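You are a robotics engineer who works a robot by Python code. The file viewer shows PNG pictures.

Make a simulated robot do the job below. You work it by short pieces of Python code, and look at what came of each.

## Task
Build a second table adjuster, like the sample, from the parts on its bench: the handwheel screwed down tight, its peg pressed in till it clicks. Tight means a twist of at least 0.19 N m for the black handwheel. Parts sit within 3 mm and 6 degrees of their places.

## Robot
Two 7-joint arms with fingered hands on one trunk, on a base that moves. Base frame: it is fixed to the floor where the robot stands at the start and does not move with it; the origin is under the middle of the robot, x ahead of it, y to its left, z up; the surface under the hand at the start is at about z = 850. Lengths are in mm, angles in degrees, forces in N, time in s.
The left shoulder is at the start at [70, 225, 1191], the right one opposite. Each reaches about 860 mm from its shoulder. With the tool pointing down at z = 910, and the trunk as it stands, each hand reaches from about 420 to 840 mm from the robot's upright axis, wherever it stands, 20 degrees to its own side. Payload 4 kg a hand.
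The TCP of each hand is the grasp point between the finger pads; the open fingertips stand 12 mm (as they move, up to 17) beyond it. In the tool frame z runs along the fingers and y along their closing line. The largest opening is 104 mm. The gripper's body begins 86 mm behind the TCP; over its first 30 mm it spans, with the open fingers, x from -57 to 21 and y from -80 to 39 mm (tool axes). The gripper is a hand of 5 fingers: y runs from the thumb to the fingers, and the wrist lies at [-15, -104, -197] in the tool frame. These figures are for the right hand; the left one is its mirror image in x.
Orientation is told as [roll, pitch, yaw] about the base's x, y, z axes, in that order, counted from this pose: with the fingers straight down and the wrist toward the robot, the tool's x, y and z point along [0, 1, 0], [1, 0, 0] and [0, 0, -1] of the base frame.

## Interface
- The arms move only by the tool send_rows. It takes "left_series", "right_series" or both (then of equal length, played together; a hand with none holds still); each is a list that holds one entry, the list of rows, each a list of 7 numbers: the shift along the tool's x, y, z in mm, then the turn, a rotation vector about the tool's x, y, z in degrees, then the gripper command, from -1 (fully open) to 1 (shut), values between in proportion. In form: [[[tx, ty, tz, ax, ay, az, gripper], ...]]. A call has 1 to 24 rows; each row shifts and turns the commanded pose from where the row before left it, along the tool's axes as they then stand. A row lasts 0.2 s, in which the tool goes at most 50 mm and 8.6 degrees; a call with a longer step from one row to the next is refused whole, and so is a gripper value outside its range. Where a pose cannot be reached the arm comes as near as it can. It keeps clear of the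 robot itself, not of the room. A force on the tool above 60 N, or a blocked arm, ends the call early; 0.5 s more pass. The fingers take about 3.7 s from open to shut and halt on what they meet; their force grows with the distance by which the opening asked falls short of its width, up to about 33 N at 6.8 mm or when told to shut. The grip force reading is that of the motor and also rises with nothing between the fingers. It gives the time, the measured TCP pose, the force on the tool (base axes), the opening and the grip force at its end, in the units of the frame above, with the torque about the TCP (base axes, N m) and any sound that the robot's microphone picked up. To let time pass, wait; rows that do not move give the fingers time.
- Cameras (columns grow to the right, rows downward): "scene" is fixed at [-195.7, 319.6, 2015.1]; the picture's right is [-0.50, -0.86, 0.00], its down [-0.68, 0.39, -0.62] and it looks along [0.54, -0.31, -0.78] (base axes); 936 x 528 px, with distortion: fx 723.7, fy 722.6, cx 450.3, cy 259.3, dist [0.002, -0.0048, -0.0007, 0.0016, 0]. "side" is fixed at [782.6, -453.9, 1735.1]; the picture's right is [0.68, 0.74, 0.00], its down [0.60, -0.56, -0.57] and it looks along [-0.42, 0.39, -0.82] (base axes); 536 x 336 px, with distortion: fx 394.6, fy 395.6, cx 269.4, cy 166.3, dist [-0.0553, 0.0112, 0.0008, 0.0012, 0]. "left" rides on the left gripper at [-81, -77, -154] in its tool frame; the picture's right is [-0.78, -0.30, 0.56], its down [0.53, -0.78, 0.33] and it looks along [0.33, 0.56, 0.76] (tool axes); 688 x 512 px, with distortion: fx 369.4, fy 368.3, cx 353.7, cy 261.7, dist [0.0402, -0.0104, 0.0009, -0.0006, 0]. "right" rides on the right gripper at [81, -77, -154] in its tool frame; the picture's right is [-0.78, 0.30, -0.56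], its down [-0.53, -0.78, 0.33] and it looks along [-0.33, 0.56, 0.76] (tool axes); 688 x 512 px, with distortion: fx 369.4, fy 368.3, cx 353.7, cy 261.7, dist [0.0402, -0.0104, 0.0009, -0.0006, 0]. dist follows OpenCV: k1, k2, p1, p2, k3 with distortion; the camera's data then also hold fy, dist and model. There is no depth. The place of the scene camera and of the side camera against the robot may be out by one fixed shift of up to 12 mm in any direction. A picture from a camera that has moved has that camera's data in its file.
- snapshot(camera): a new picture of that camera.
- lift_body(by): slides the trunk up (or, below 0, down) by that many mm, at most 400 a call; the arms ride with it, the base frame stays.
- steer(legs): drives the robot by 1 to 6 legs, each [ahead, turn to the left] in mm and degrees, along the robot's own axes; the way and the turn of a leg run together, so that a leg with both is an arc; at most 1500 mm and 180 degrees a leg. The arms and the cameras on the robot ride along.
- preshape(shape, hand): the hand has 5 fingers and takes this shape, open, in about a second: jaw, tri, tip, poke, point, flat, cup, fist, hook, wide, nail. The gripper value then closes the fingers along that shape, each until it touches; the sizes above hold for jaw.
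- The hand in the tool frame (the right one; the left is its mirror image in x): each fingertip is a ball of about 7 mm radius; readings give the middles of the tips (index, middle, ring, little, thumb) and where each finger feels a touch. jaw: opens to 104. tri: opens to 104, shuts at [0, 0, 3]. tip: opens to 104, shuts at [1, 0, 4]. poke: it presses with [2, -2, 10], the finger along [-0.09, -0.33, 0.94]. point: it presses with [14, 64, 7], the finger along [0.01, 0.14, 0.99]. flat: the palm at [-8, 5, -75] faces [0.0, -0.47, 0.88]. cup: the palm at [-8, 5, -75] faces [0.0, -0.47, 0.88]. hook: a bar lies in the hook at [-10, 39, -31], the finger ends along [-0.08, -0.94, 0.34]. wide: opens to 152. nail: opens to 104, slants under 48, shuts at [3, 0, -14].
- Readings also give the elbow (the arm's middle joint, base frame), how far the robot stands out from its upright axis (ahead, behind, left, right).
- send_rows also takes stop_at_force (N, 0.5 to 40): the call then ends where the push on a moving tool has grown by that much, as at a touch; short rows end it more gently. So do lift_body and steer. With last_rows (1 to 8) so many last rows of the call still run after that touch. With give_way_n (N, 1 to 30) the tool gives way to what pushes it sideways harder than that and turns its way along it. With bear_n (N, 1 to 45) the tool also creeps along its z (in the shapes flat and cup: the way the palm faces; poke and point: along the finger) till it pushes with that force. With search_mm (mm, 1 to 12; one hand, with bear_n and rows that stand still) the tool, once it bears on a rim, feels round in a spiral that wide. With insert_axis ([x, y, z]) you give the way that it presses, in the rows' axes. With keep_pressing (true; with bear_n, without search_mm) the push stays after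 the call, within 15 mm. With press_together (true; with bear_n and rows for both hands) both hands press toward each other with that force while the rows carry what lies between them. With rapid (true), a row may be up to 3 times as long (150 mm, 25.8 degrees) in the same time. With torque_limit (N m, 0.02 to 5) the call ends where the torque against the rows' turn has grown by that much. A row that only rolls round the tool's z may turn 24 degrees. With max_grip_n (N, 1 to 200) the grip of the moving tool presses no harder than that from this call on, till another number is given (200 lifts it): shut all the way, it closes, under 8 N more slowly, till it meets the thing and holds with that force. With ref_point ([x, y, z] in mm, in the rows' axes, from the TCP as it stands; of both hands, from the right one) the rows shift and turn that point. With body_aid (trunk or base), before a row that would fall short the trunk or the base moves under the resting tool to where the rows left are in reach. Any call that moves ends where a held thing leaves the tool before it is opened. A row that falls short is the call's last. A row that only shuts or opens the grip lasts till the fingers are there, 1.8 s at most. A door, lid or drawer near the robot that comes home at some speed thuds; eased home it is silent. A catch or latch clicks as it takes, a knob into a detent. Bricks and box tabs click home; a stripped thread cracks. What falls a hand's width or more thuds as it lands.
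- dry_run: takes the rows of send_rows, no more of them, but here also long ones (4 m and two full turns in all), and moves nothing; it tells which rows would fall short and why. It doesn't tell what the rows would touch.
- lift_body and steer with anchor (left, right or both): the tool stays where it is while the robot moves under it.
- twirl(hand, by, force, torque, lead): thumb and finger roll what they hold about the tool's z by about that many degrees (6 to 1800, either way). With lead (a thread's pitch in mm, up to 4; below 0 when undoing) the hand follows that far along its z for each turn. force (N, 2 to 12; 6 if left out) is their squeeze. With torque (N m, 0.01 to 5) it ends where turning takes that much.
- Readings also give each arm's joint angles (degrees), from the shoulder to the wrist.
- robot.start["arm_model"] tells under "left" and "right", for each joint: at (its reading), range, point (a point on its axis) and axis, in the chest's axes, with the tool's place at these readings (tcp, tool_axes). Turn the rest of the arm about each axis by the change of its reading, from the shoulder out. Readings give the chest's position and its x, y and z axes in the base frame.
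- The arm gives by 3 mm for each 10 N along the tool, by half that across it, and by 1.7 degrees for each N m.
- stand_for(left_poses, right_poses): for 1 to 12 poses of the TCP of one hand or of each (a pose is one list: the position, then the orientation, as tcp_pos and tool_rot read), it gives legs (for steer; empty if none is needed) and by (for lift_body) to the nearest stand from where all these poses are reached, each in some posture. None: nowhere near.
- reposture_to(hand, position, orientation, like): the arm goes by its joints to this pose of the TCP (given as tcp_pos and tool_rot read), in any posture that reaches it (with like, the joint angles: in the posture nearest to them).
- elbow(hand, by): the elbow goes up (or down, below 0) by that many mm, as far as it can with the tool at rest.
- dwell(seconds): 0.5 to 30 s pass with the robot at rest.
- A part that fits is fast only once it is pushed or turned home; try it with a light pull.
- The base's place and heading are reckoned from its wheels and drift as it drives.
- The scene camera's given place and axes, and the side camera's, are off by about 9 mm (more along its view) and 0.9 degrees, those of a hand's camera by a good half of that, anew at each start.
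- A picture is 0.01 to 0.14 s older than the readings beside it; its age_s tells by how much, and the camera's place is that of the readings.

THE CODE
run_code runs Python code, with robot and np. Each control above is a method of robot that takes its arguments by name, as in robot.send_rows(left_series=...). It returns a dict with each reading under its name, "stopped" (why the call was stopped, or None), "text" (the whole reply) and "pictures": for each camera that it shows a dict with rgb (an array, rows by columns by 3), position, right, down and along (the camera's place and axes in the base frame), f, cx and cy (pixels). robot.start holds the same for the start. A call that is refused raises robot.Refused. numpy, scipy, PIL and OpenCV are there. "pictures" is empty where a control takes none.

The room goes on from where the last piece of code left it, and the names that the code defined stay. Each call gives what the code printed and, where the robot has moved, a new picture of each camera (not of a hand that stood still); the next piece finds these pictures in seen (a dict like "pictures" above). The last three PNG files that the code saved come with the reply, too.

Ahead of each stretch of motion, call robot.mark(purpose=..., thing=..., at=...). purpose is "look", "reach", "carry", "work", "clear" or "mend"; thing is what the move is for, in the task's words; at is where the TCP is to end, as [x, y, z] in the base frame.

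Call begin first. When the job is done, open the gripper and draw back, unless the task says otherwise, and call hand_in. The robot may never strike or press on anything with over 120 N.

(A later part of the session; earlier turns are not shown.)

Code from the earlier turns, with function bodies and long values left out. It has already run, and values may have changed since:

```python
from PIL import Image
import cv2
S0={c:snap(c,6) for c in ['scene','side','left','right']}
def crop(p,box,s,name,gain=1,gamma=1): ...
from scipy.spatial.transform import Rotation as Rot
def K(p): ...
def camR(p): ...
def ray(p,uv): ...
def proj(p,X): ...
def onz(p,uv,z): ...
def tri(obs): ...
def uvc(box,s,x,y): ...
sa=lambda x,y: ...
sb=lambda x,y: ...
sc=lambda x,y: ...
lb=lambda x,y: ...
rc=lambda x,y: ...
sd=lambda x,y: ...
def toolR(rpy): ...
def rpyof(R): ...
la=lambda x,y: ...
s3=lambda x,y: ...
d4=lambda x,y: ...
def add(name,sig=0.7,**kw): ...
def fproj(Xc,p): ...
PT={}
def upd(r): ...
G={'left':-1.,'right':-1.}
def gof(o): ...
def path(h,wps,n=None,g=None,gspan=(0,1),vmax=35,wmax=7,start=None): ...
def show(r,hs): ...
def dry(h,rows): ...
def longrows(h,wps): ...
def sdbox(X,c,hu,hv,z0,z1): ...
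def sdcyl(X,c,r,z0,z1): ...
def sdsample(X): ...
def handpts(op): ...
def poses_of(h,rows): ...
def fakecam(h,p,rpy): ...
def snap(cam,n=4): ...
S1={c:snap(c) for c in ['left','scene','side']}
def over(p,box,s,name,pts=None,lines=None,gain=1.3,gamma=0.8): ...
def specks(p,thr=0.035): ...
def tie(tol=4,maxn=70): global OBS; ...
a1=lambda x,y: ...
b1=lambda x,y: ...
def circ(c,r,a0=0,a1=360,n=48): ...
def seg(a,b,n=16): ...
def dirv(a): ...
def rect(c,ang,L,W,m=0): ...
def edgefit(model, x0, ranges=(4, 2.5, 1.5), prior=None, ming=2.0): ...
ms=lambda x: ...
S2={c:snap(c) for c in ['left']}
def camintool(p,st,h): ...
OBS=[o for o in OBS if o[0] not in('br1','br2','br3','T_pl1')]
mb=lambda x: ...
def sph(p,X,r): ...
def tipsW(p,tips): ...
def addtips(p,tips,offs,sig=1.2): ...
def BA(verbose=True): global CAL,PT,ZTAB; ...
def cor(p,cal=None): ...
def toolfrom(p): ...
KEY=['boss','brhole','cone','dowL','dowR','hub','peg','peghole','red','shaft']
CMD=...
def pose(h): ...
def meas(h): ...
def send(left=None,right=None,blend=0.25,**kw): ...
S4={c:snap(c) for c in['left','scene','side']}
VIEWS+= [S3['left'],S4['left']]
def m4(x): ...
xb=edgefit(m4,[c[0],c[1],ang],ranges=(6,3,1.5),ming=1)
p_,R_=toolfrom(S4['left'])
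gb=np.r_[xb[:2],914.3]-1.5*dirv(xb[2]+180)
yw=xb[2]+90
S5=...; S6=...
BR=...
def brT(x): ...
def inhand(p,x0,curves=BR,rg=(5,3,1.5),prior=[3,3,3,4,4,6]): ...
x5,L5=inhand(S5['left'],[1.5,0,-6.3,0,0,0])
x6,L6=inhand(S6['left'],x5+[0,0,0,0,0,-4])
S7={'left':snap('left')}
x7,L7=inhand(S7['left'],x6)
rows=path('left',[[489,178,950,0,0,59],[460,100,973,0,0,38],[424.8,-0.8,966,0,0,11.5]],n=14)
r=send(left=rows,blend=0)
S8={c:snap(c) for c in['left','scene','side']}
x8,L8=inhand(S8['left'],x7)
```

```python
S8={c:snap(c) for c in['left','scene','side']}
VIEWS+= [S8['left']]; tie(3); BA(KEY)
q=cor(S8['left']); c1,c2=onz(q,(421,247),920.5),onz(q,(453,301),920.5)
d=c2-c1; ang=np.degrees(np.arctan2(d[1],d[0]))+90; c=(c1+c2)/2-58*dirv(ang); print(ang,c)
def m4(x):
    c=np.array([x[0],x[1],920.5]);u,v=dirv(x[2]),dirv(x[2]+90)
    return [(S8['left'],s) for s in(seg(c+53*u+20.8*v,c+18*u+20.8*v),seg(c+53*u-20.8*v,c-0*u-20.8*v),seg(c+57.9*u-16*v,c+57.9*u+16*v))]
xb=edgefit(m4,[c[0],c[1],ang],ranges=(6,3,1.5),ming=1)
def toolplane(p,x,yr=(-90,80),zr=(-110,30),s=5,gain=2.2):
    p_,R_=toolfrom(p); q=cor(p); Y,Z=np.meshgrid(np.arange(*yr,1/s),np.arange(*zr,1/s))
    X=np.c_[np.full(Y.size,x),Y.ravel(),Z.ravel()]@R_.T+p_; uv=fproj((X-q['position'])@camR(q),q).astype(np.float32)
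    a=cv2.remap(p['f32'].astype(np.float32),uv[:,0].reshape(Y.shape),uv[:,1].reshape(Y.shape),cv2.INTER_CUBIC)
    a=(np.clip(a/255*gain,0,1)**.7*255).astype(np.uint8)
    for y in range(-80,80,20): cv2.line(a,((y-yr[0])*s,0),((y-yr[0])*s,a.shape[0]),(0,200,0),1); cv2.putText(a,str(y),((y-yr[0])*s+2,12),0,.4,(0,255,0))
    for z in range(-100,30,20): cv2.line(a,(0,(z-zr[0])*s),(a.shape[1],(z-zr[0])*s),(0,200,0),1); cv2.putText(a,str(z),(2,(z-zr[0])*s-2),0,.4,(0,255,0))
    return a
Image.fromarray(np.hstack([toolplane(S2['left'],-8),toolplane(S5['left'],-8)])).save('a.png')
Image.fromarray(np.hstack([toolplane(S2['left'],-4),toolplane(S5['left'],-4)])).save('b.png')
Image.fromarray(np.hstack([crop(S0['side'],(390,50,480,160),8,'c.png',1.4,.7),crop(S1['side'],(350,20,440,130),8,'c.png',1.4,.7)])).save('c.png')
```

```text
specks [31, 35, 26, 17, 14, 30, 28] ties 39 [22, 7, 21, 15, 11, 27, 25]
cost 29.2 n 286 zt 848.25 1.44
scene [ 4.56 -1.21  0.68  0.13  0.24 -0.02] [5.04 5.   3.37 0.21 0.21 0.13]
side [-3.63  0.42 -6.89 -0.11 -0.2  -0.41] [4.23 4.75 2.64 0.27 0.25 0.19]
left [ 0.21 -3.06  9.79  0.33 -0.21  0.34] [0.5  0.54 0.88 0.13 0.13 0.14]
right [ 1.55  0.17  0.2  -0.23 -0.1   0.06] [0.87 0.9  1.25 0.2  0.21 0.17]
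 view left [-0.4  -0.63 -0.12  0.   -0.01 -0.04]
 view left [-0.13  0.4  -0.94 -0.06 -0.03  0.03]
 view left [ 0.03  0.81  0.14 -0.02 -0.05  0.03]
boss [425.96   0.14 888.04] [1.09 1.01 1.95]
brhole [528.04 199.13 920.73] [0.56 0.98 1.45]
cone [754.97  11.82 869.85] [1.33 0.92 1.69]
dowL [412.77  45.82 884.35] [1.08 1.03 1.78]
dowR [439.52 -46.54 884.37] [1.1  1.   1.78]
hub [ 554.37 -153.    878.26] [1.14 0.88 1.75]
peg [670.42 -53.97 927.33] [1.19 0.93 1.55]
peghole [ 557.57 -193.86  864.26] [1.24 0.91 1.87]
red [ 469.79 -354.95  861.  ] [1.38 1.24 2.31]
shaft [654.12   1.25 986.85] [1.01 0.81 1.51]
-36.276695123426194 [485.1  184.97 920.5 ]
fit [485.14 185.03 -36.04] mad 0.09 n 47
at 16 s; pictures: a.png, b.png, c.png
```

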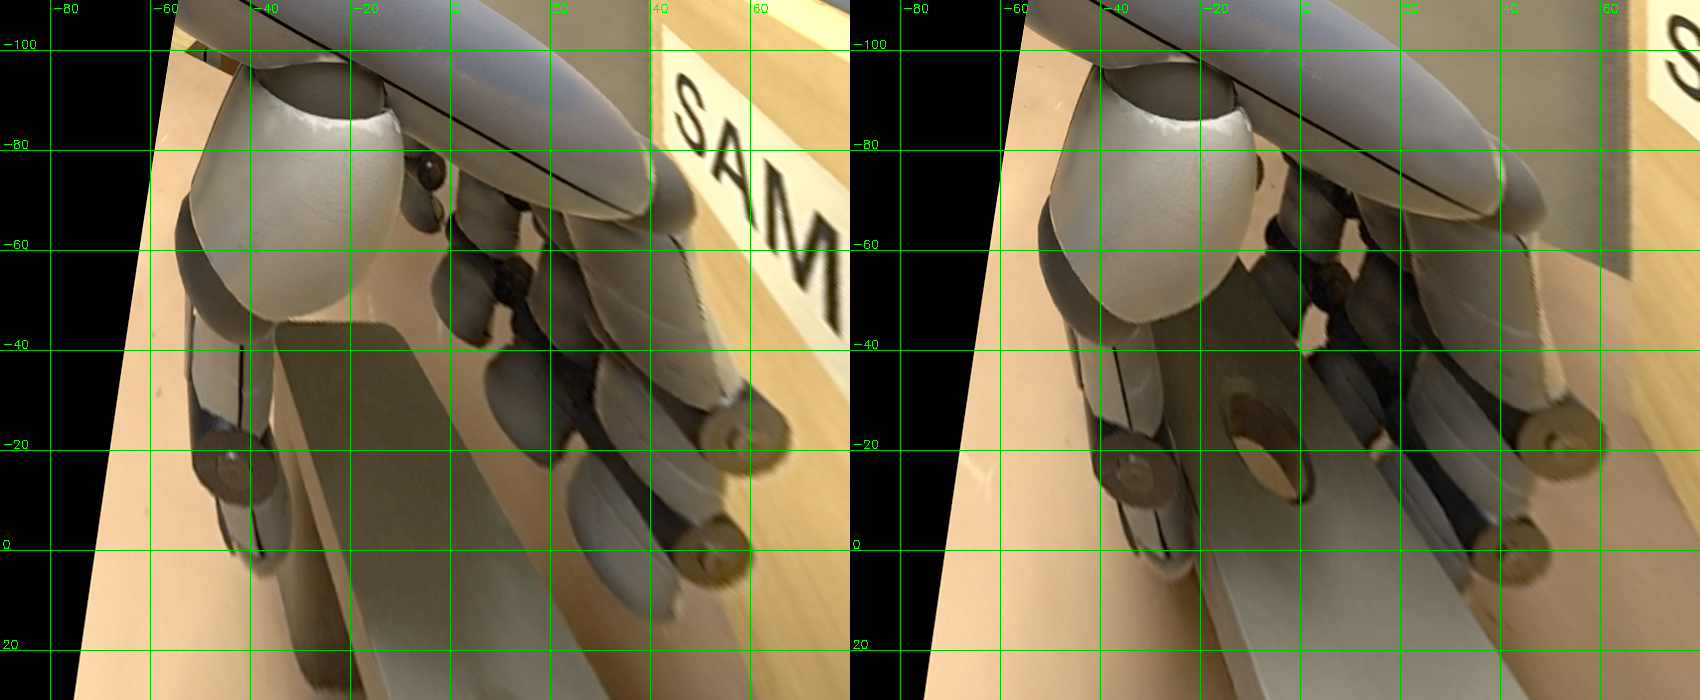

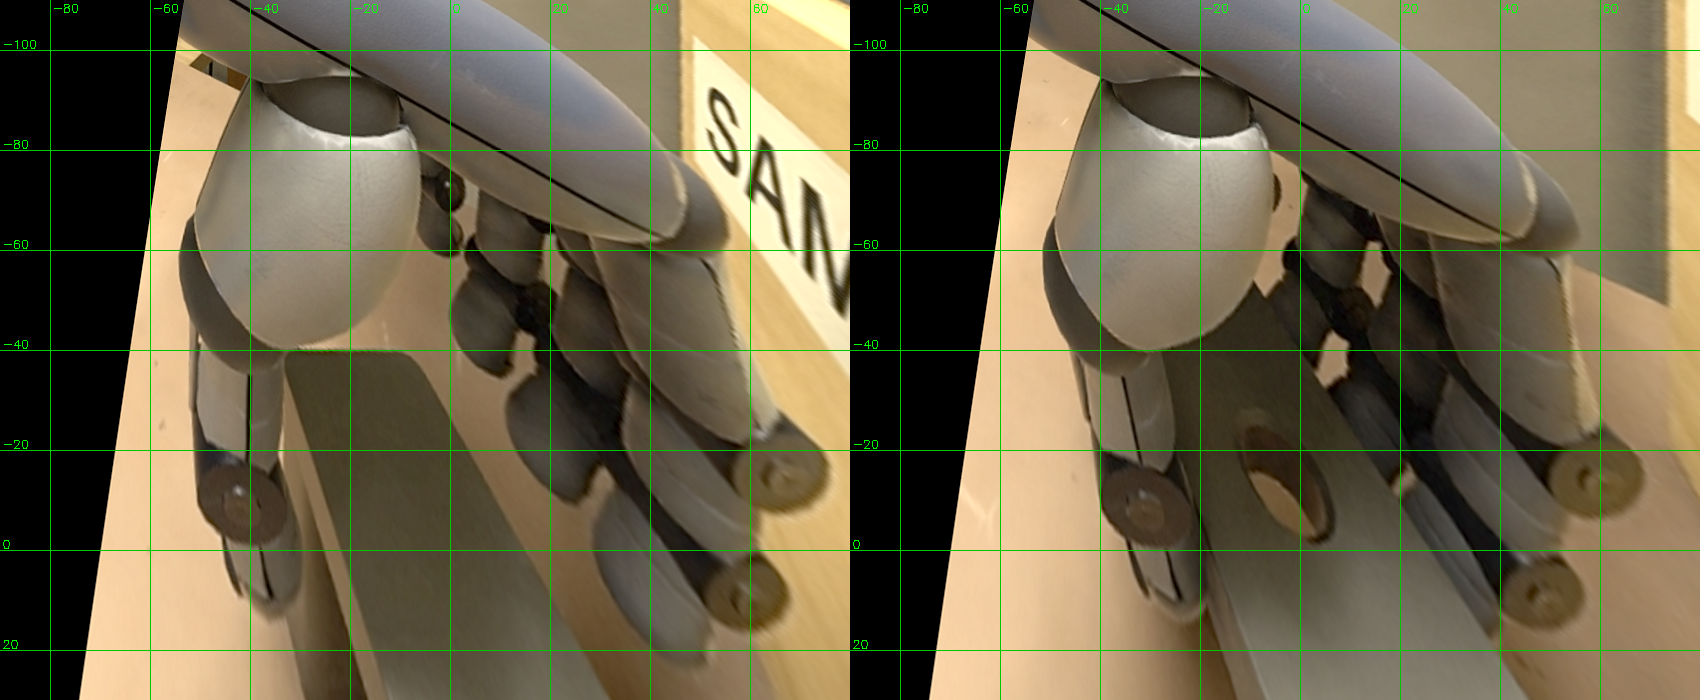

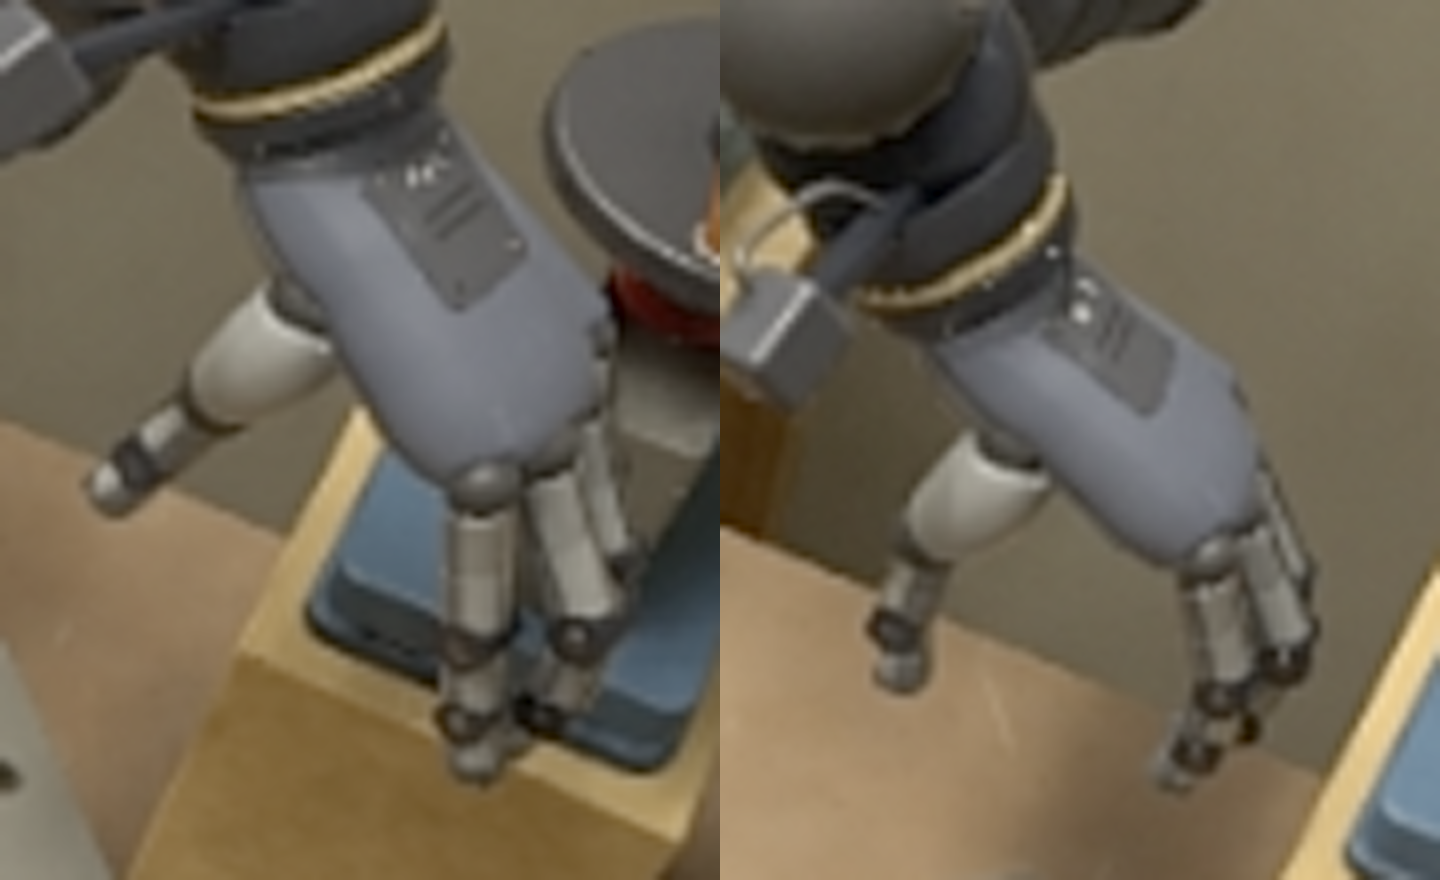

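```python
p_,R_=toolfrom(S8['left']); CMD['left']=(p_,rpyof(R_)); print(CMD['left'])
gb=np.r_[xb[:2],892.5]-2*dirv(xb[2]+180); yw=xb[2]+90
robot.mark(purpose='mend',thing='bridge',at=gb.tolist())
G['left']=gof(62)
rows=path('left',[[gb[0]-1,gb[1]-4,952,0,0,yw],[gb[0],gb[1],938,0,0,yw]],n=9)
r=send(left=rows)
if r['left_opening']>54:
    r=send(left=path('left',[[*gb,0,0,yw]],n=5))
    r=send(left=[[0,0,0,0,0,0,1]],blend=0); print(r['left_fingertips'])
    S5={'left':snap('left')}
    r=send(left=[[0,0,-3,0,0,0,1]]*4+[[0,0,0,0,0,0,1]]*2,blend=0); print(r['left_fingertips'])
    S6={'left':snap('left')}
    x5,L5=inhand(S5['left'],[2,0,-28,0,0,0],rg=(8,5,3,1.5)); x6,L6=inhand(S6['left'],x5,rg=(8,5,3,1.5))
    Image.fromarray(np.hstack([over(s['left'],(250,200,550,440),3,'a.png',None,L,1.8,.8) for s,L in((S5,L5),(S6,L6))])).save('a.png')
```

```text
(array([479.14, 151.17, 964.16]), array([ 0.12, -0.14, 51.7 ]))
left meas-cmd [0.74 0.75 0.1 ] [0.   0.   0.04]
t 18.8 stopped: None
left tcp_pos=[487.5, 184.6, 938.1] tool_rot=[0.0, 0.0, 54.0] force=[0.1, 0.2, 0.1] ft_torque=[0.01, 0.01, -0.01] opening=63.8 gripper_force=0.1 joint angles=[100.0, 34.6, -111.8, 117.5, 64.7, -99.2, 137.4]
  | left joints allow a turn about the tool's z of: [100.0, -40.0]
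left meas-cmd [-0.16  0.75  1.8 ] [0.   0.   0.04]
t 20.1 stopped: None
left tcp_pos=[486.6, 184.6, 894.3] tool_rot=[0.0, 0.0, 54.0] force=[0.2, -0.1, -0.1] ft_torque=[0.01, 0.03, 0.02] opening=63.8 gripper_force=0.1 joint angles=[95.5, 33.1, -115.3, 115.5, 59.7, -95.9, 140.0]
  | left joints allow a turn about the tool's z of: [100.0, -50.0]
left meas-cmd [ 1.48  0.86 -0.25] [0.1  0.1  0.03]
t 23.6 stopped: None
left tcp_pos=[488.2, 184.9, 892.7] tool_rot=[0.1, 0.1, 54.0] force=[0.3, -0.2, -5.0] ft_torque=[-0.04, -0.01, 0.0] opening=18.3 gripper_force=32.9 joint angles=[95.3, 33.1, -115.3, 115.5, 59.7, -95.9, 140.1]
  | left_mean force: [0.01, 0.2, -0.68]
  | left_touch: [[-7.6, 21.3, -17.1], [10.1, 20.7, -17.2], [29.3, 19.7, -16.5], [41.9, 18.8, -11.4], [-0.9, -20.1, -17.8]]
  | right_mean force: [0.05, -0.03, -0.18]
  | left joints allow a turn about the tool's z of: [100.0, -50.0]
[[-5.6, 13.2, 1.5], [10.1, 4.4, 2.2], [28.6, 9.3, -1.0], [42.0, 23.2, -11.9], [-2.5, -15.1, 1.3]]
left meas-cmd [ 0.48 -0.44 -0.75] [0.1  0.1  0.03]
t 25.7 stopped: None
left tcp_pos=[487.2, 183.6, 904.2] tool_rot=[0.1, 0.1, 54.0] force=[-0.1, 0.5, -12.2] ft_torque=[-0.02, -0.02, -0.01] opening=18.1 gripper_force=32.9 joint angles=[96.4, 33.5, -114.2, 116.1, 60.9, -97.0, 139.4]
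  | left_mean force: [0.02, -0.14, -11.7]
  | left_touch: [[-8.3, 21.3, -16.1], [9.6, 21.2, -16.9], [28.8, 20.6, -16.1], [40.8, 21.3, -12.0], [0.0, -21.1, -18.2]]
  | right_mean force: [-0.06, -0.29, -0.22]
  | left joints allow a turn about the tool's z of: [100.0, -50.0]
[[-5.6, 13.2, 1.5], [10.1, 4.4, 2.2], [26.6, 10.0, -0.5], [41.2, 23.7, -11.5], [-0.3, -16.5, 1.6]]
fit [  0.83  -1.98 -24.52   1.    -0.55  -3.2 ] mad 0.21 n 73
fit [  1.84  -0.9  -23.03  -3.08  -0.18  -1.23] mad 0.29 n 74
at 26 s; pictures: scene, left, side, a.png
```

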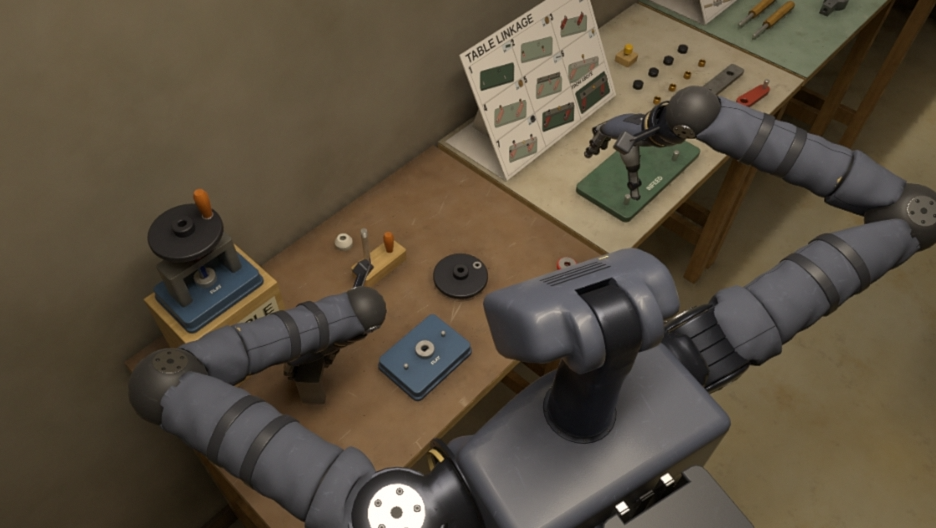

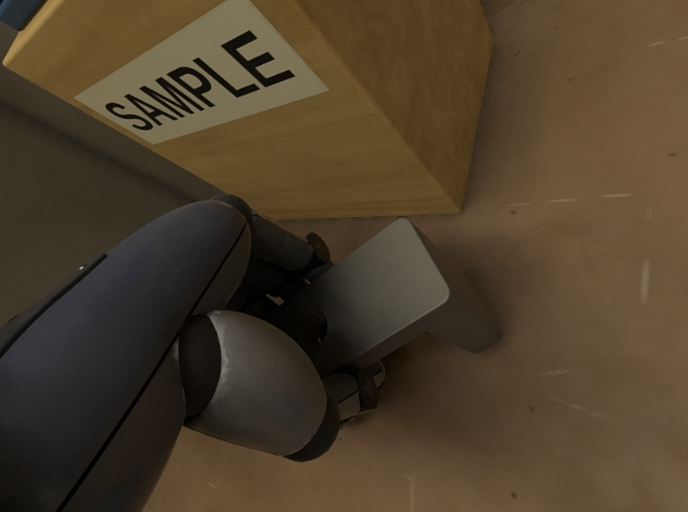

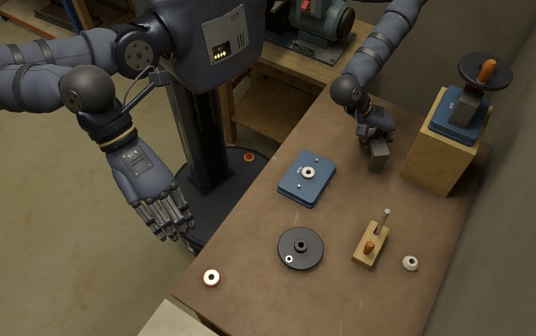

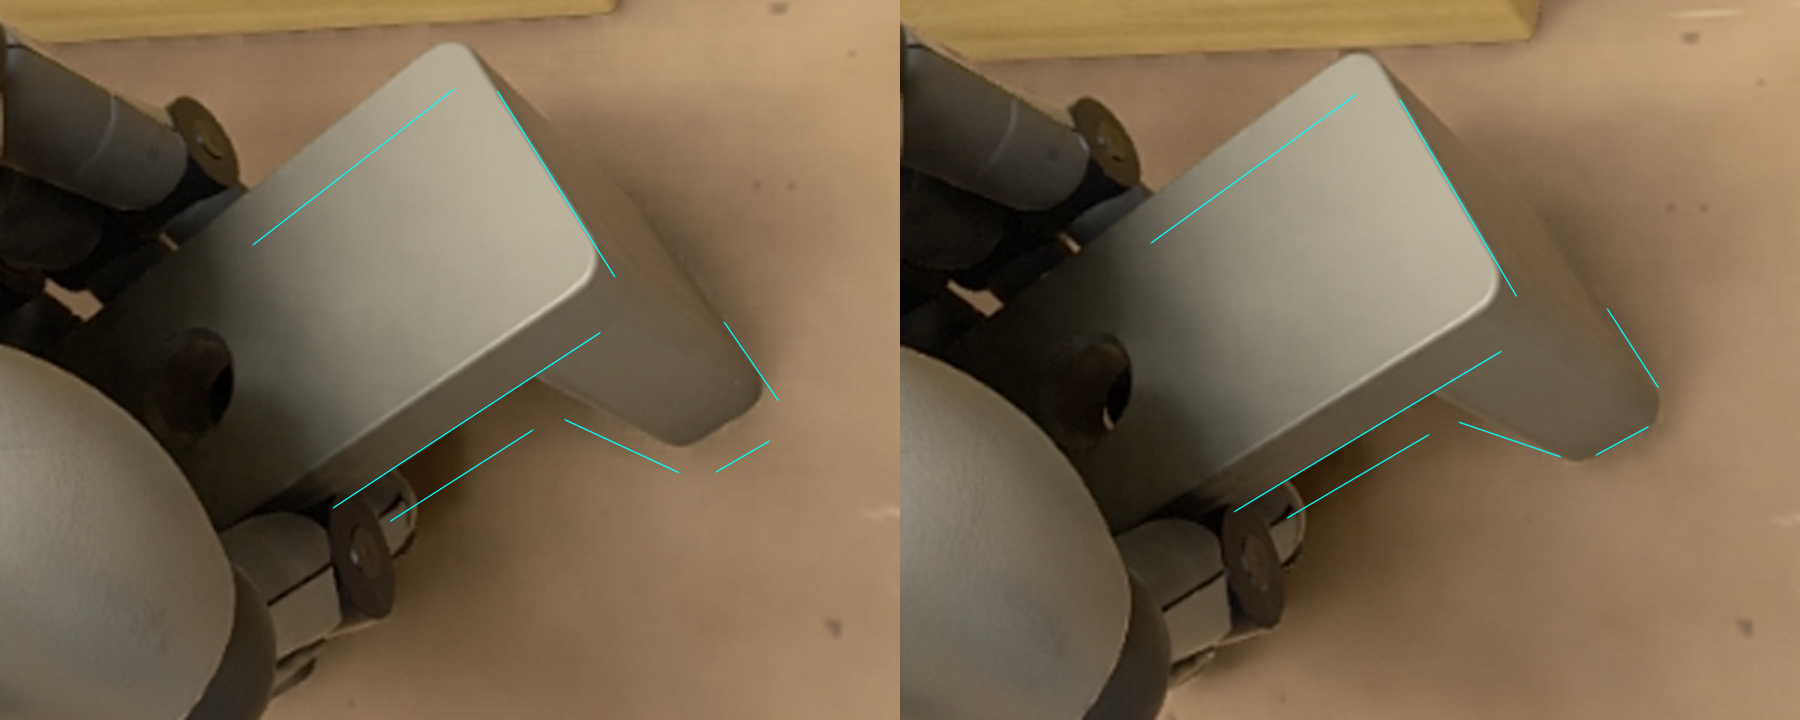

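```python
x5,L5=inhand(S5['left'],[1.5,1,-31.5,0,0,-3],rg=(5,3,1.5)); x6,L6=inhand(S6['left'],[1.5,1,-31,0,0,-1],rg=(5,3,1.5))
CMD['left']=(np.array([487.3,184.1,903.6]),np.array([.1,.1,54.]))
robot.mark(purpose='carry',thing='bridge',at=[426,-2,917])
r=send(left=[[0,0,-d,0,0,0,1] for d in(3,5,6,6,6,5,3)],blend=.3)
S7={'left':snap('left')}; x7,L7=inhand(S7['left'],x6)
Image.fromarray(np.hstack([over(s['left'],(250,200,550,440),3,'a.png',None,L,1.8,.8) for s,L in((S6,L6),(S7,L7))])).save('a.png')
```

```text
fit [  0.33   1.89 -29.45  -0.52  -0.25  -3.46] mad 0.09 n 85
fit [  0.88   1.6  -29.55  -0.46   0.37  -1.55] mad 0.07 n 88
left meas-cmd [-0.18  0.29  1.4 ] [-0. -0.  0.]
t 27.6 stopped: None
left tcp_pos=[487.2, 184.4, 939.0] tool_rot=[0.1, 0.1, 54.0] force=[0.3, 0.6, -12.0] ft_torque=[-0.05, 0.02, 0.01] opening=18.0 gripper_force=32.6 joint angles=[100.2, 34.4, -111.9, 117.6, 64.9, -99.2, 137.6]
  | left_touch: [[-9.7, 22.4, -16.6], [8.1, 21.3, -17.5], [28.7, 20.2, -18.1], [42.5, 21.6, -13.5], [-0.3, -21.1, -17.8]]
  | left joints allow a turn about the tool's z of: [100.0, -40.0]
fit [  0.72   1.55 -29.62  -0.68   0.88  -1.19] mad 0.1 n 84
at 28 s; pictures: scene, left, side, a.png
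```

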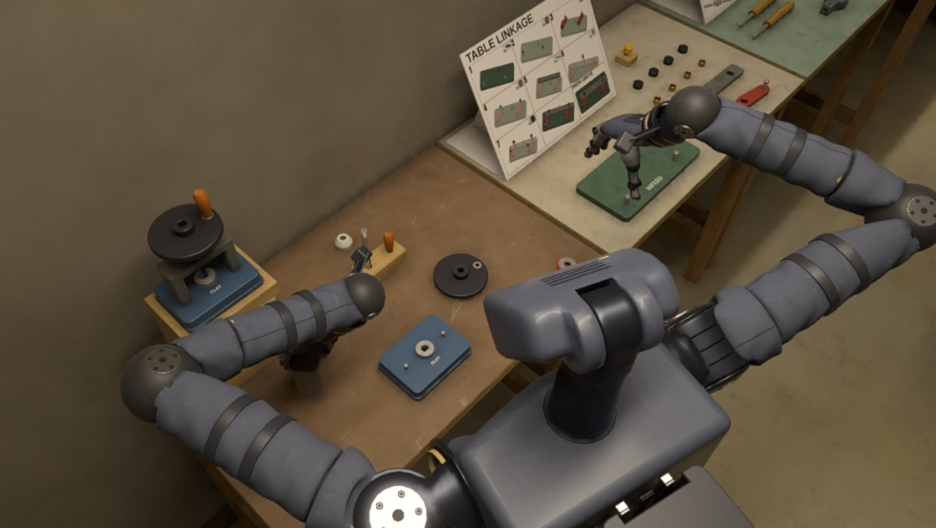

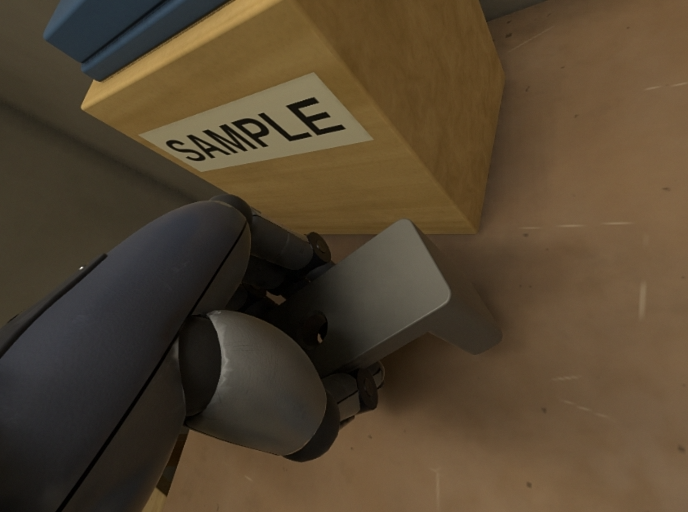

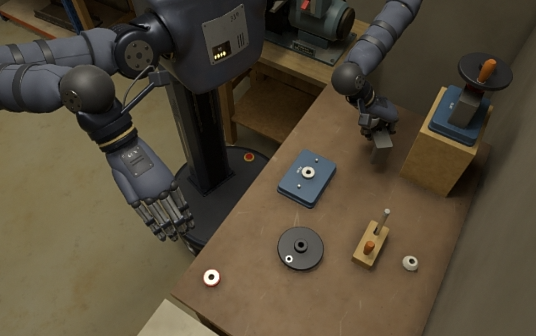

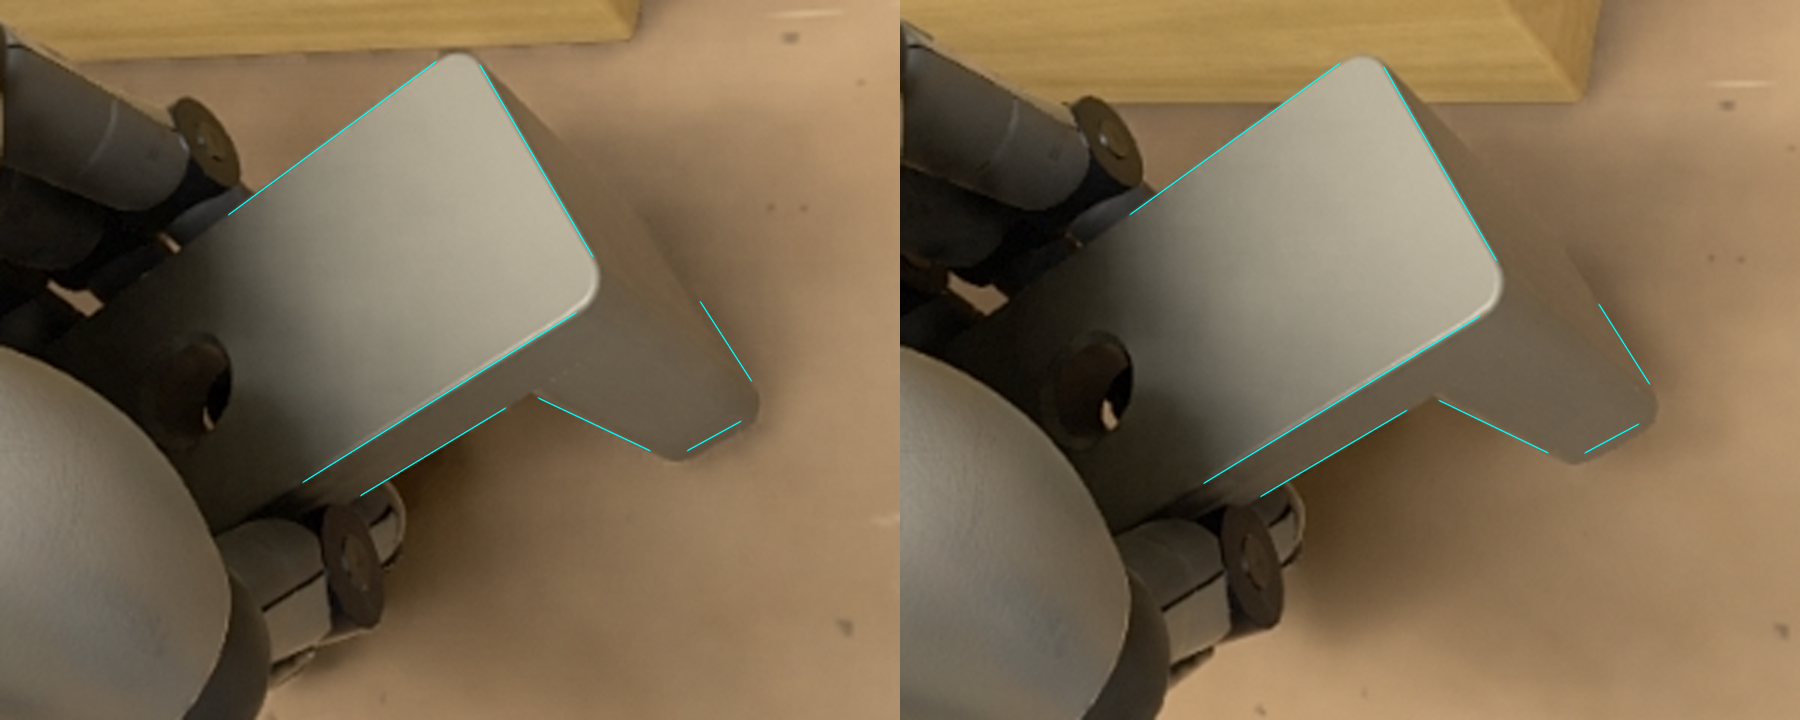

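```python
rows=path('left',[[458,100,941,0,0,35],[424.4,-1.9,938,0,0,15]],n=20)
r=send(left=rows,blend=.3)
S9={c:snap(c) for c in['left','scene','side']}
x9,L9=inhand(S9['left'],x7)
over(S9['left'],(250,180,688,512),3,'a.png',PT,L9+rect([426,-.2,874.8],106.1,143,103),1.6,.8);
```

```text
left meas-cmd [-0.9 -1.1  1.5] [ 0.1 -0.2 -0.1]
t 32.1 stopped: None
left tcp_pos=[423.5, -3.0, 939.5] tool_rot=[0.1, -0.2, 14.9] force=[-0.2, 0.2, -11.5] ft_torque=[-0.03, 0.03, 0.05] opening=17.8 gripper_force=32.5 joint angles=[99.1, 11.0, -107.9, 121.3, 59.2, -94.1, 127.9]
  | left_touch: [[-10.6, 22.0, -17.2], [8.3, 21.0, -18.2], [28.5, 21.4, -18.1], [41.0, 20.4, -13.0], [-0.9, -21.3, -18.3]]
  | left joints allow a turn about the tool's z of: [80.0, -60.0]
fit [  0.2    1.43 -29.34  -1.05   0.87  -1.63] mad 0.12 n 84
at 32 s; pictures: scene, left, side, a.png
```

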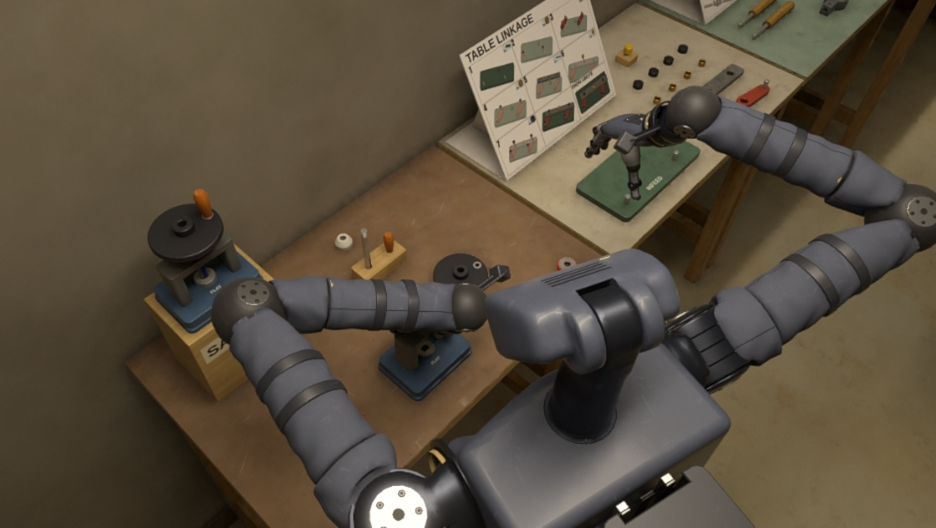

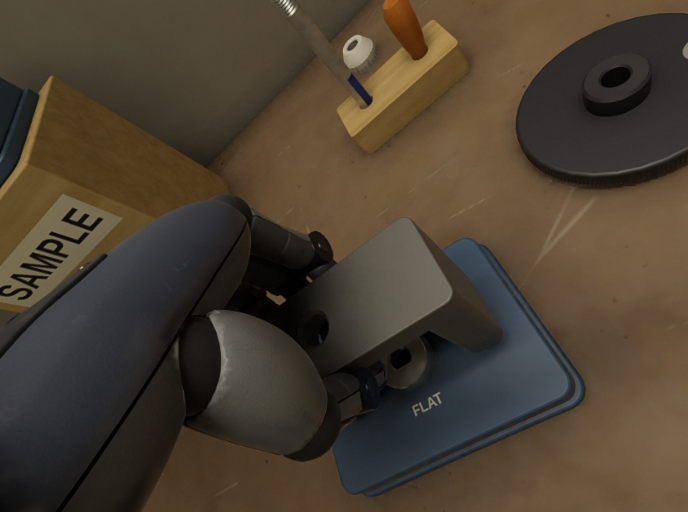

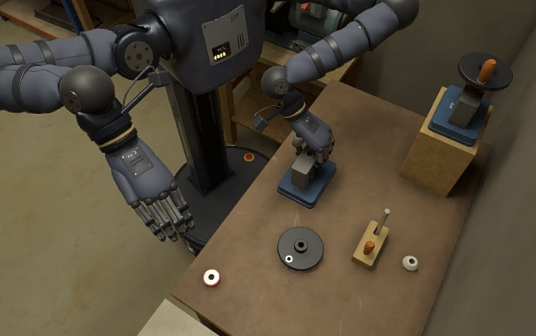

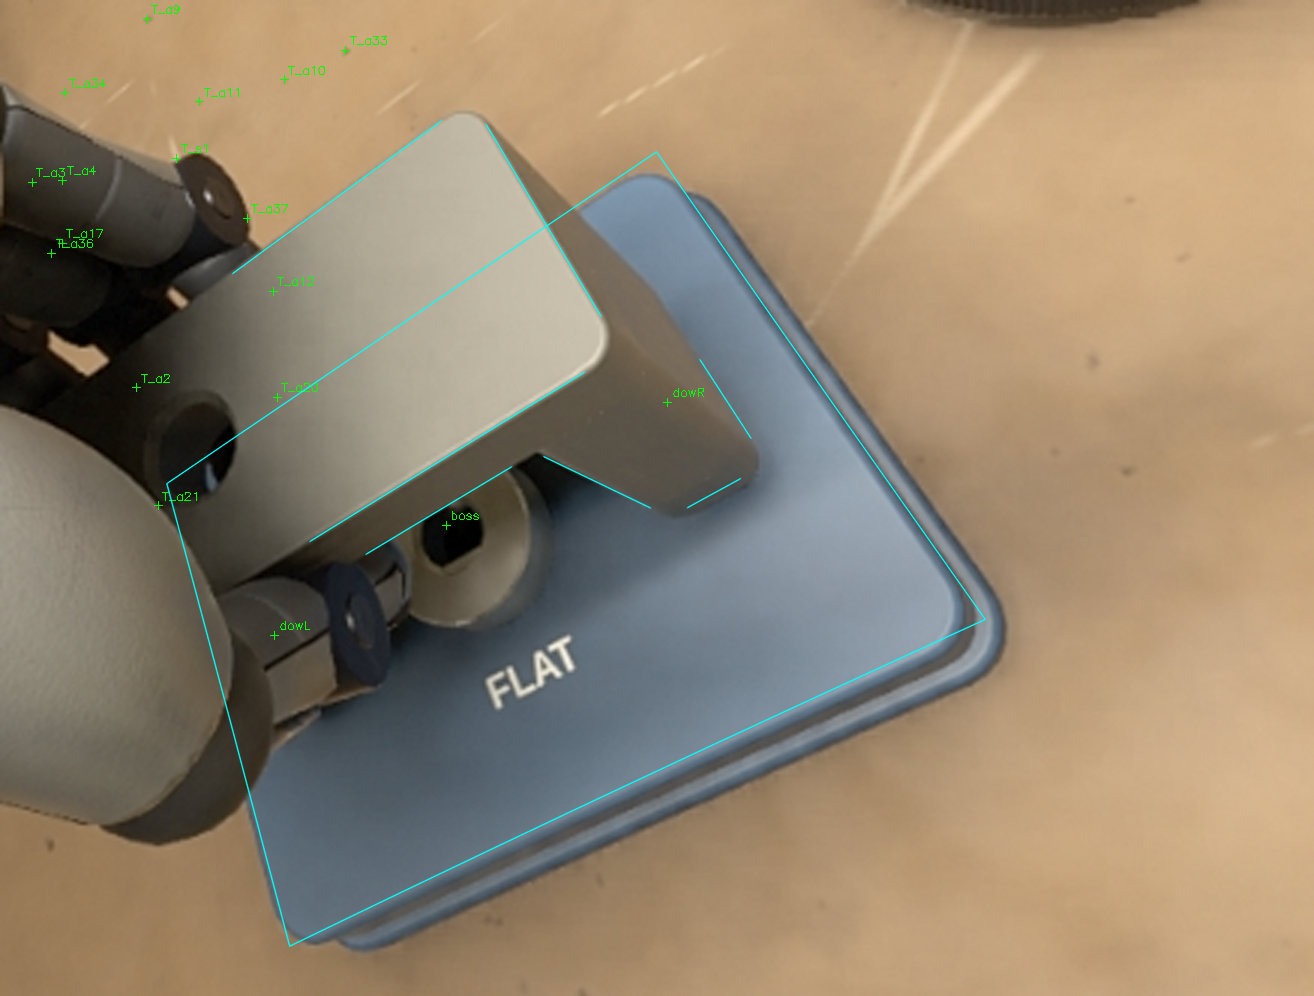

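```python
p9=S9['left']
def fitcirc(p,c,r,a0=0,a1=360,rg=(4,2,1.2),free_r=True):
    x=edgefit(lambda x:[(p,circ([x[0],x[1],c[2]],x[2],a0,a1))],[c[0],c[1],r],ranges=rg,ming=1,prior=[10,10,3 if free_r else .01]); C=np.array([x[0],x[1],c[2]]); return C,x[2],proj(cor(p),C)
Ch,rh,uvh=fitcirc(p9,PT['hub'],6.8); Cc,rc_,uvcn=fitcirc(p9,PT['cone'],6.7,rg=(2,1.2))
OBS+=[('hub',p9,uvh,.4),('cone',p9,uvcn,.6)]
VIEWS+=[p9]; tie(3); BA(KEY)
def mbase(x):
    c=np.array([x[0],x[1],x[5]]);u,v=dirv(x[2]+90),dirv(x[2]);L,W=x[3]/2,x[4]/2
    out=[(p9,s) for s in(seg(c-v*W-u*(L-12),c-v*W+u*(L-12),30),seg(c-u*L-v*(W-12),c-u*L+v*(W-12),30),seg(c+u*L-v*(W-10),c+u*L-v*(W-28)),seg(c+v*W-u*(L-10),c+v*W-u*(L-17),8))]
    out+=[(p,s) for p in(S1['scene'],S1['side'],S1['left'],S4['left'],S8['left']) for s in rect(c,x[2]+90,x[3],x[4],12)]
    return out
xs=edgefit(mbase,[426,-.2,16.1,143,103,875],ranges=(2,1.5,1),ming=1)
Cb,rb,_=fitcirc(p9,PT['boss'],17,170,300)
x9,L9=inhand(p9,x9); p_,R_=toolfrom(p9); t,R=brT(x9)
print('tool',p_,rpyof(R_)); print('bridge top',R_@t+p_,'feet',(np.array([[-48,0,72],[0,0,72],[48,0,72]])@R.T+t)@R_.T+p_,rpyof(R_@R))
print('dowels',xs[:2]-48*dirv(xs[2]+90)[:2],xs[:2]+48*dirv(xs[2]+90)[:2])
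over(p9,(250,180,688,512),3,'a.png',None,L9+rect([*xs[:2],xs[5]],xs[2]+90,xs[3],xs[4])+[circ(Cb,rb),circ(Cb,6.2)],1.6,.8);
over(p9,(260,0,688,200),4,'b.png',PT,[circ(Ch,rh),circ(Cc,rc_)],1.3,.8);
```

```text
fit [ 552.44 -153.3     6.61] mad 0.1 n 51
fit [753.78  10.85   6.35] mad 0.16 n 51
specks [31, 35, 26, 17, 14, 30, 28, 18] ties 42 [22, 9, 21, 15, 11, 28, 25, 8]
cost 32.1 n 306 zt 848.25 1.2
scene [ 4.51 -1.51  0.17  0.11  0.25 -0.01] [4.91 4.94 3.22 0.2  0.2  0.13]
side [-3.73  0.15 -6.98 -0.11 -0.2  -0.39] [4.21 4.66 2.53 0.27 0.24 0.18]
left [ 0.23 -3.07  9.96  0.32 -0.22  0.33] [0.44 0.46 0.83 0.11 0.11 0.12]
right [ 1.62  0.31  0.13 -0.19 -0.12  0.07] [0.86 0.83 1.25 0.18 0.2  0.16]
 view left [-0.45 -0.61 -0.15  0.01 -0.01 -0.02]
 view left [-0.19  0.4  -0.94 -0.05 -0.02  0.05]
 view left [-0.01  0.82  0.14 -0.01 -0.05  0.04]
boss [425.78   0.31 887.92] [1.03 0.98 1.84]
brhole [528.03 199.28 920.59] [0.55 0.94 1.38]
cone [754.95  11.96 869.66] [1.17 0.87 1.35]
dowL [412.6   46.   884.23] [1.03 1.01 1.66]
dowR [439.32 -46.4  884.24] [1.03 0.97 1.65]
hub [ 553.94 -152.99  877.84] [0.95 0.76 1.28]
peg [670.3  -53.75 927.3 ] [1.11 0.89 1.44]
peghole [ 557.36 -193.73  864.15] [1.13 0.84 1.71]
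red [ 469.55 -354.9   860.87] [1.27 1.12 2.11]
shaft [654.06   1.4  986.74] [0.93 0.78 1.42]
fit [425.46  -0.2   16.29 144.53 102.71 875.24] mad 0.12 n 227
fit [425.12   0.25  17.39] mad 0.12 n 47
fit [  0.25   1.52 -29.19  -1.05   0.88  -1.65] mad 0.11 n 84
tool [423.82  -3.11 938.66] [ 0.23 -0.17 14.95]
bridge top [425.17  -2.61 967.86] feet [[440.   -46.85 894.98]
 [426.28  -0.86 895.89]
 [412.56  45.13 896.79]] [ 1.08 -1.25 16.59]
dowels [438.92 -46.27] [411.99  45.88]
at 32 s; pictures: a.png, b.png
```

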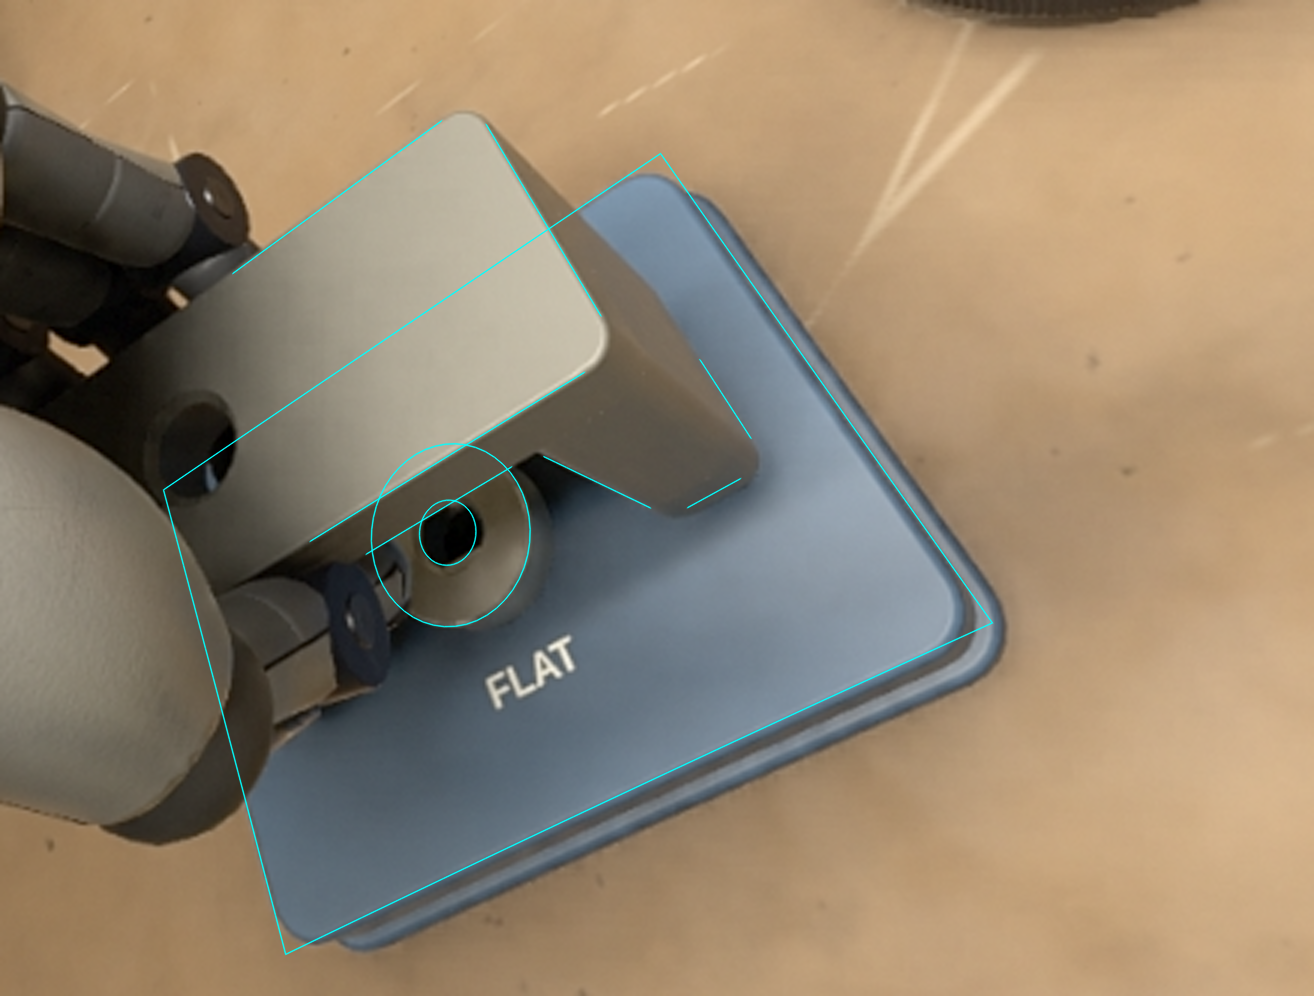

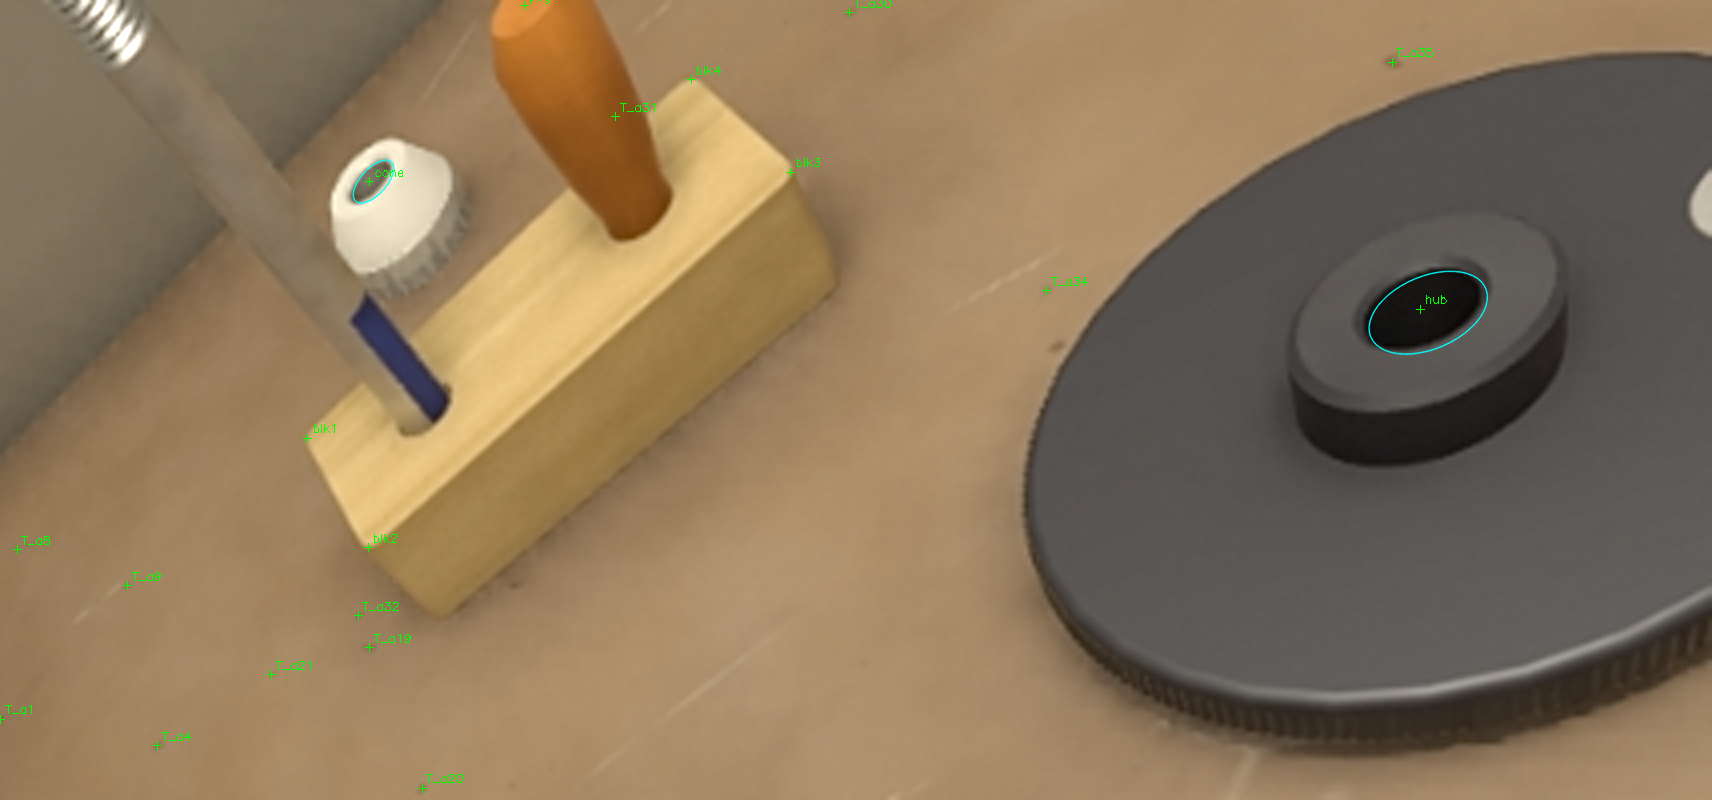

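```python
CMD['left']=(p_,rpyof(R_))
feet=R@np.array([0,0,72])+t
rp=[-1.0,0.5,14.65]; tg=np.array([425.5,0.1,889])-toolR(rp)@feet; print(tg)
rows=path('left',[[*tg,*rp]],n=2)
dn=toolR(rp).T@np.array([0,0,-1.])
rows+=[[*(2*dn),0,0,0,1]]*8
r=send(left=rows,stop_at_force=6)
```

```text
[423.28  -1.12 931.82]
left meas-cmd [0.92 0.62 3.78] [-0.1   0.    0.05]
t 34.8 stopped: stopped in row 10 (left hand): the force on the tool changed by as much as was asked; the commanded pose now lies on the row's line, as far along as the tool got
left tcp_pos=[424.2, -0.5, 919.6] tool_rot=[-1.1, 0.5, 14.7] force=[1.7, 0.9, -10.8] ft_torque=[0.0, -0.02, -0.06] opening=17.9 gripper_force=32.7 joint angles=[96.9, 11.7, -110.0, 121.5, 55.8, -92.0, 129.1]
  | left_touch: [[-10.7, 22.6, -18.1], [7.5, 21.4, -19.1], [28.8, 20.9, -17.0], [42.0, 20.7, -13.5], [-1.4, -21.1, -18.2]]
  | left joints allow a turn about the tool's z of: [90.0, -60.0]
  | stopped in row 10 (left hand): the force on the tool changed by as much as was asked; the commanded pose now lies on the row's line, as far along as the tool got
at 35 s; pictures: scene, left, side
```

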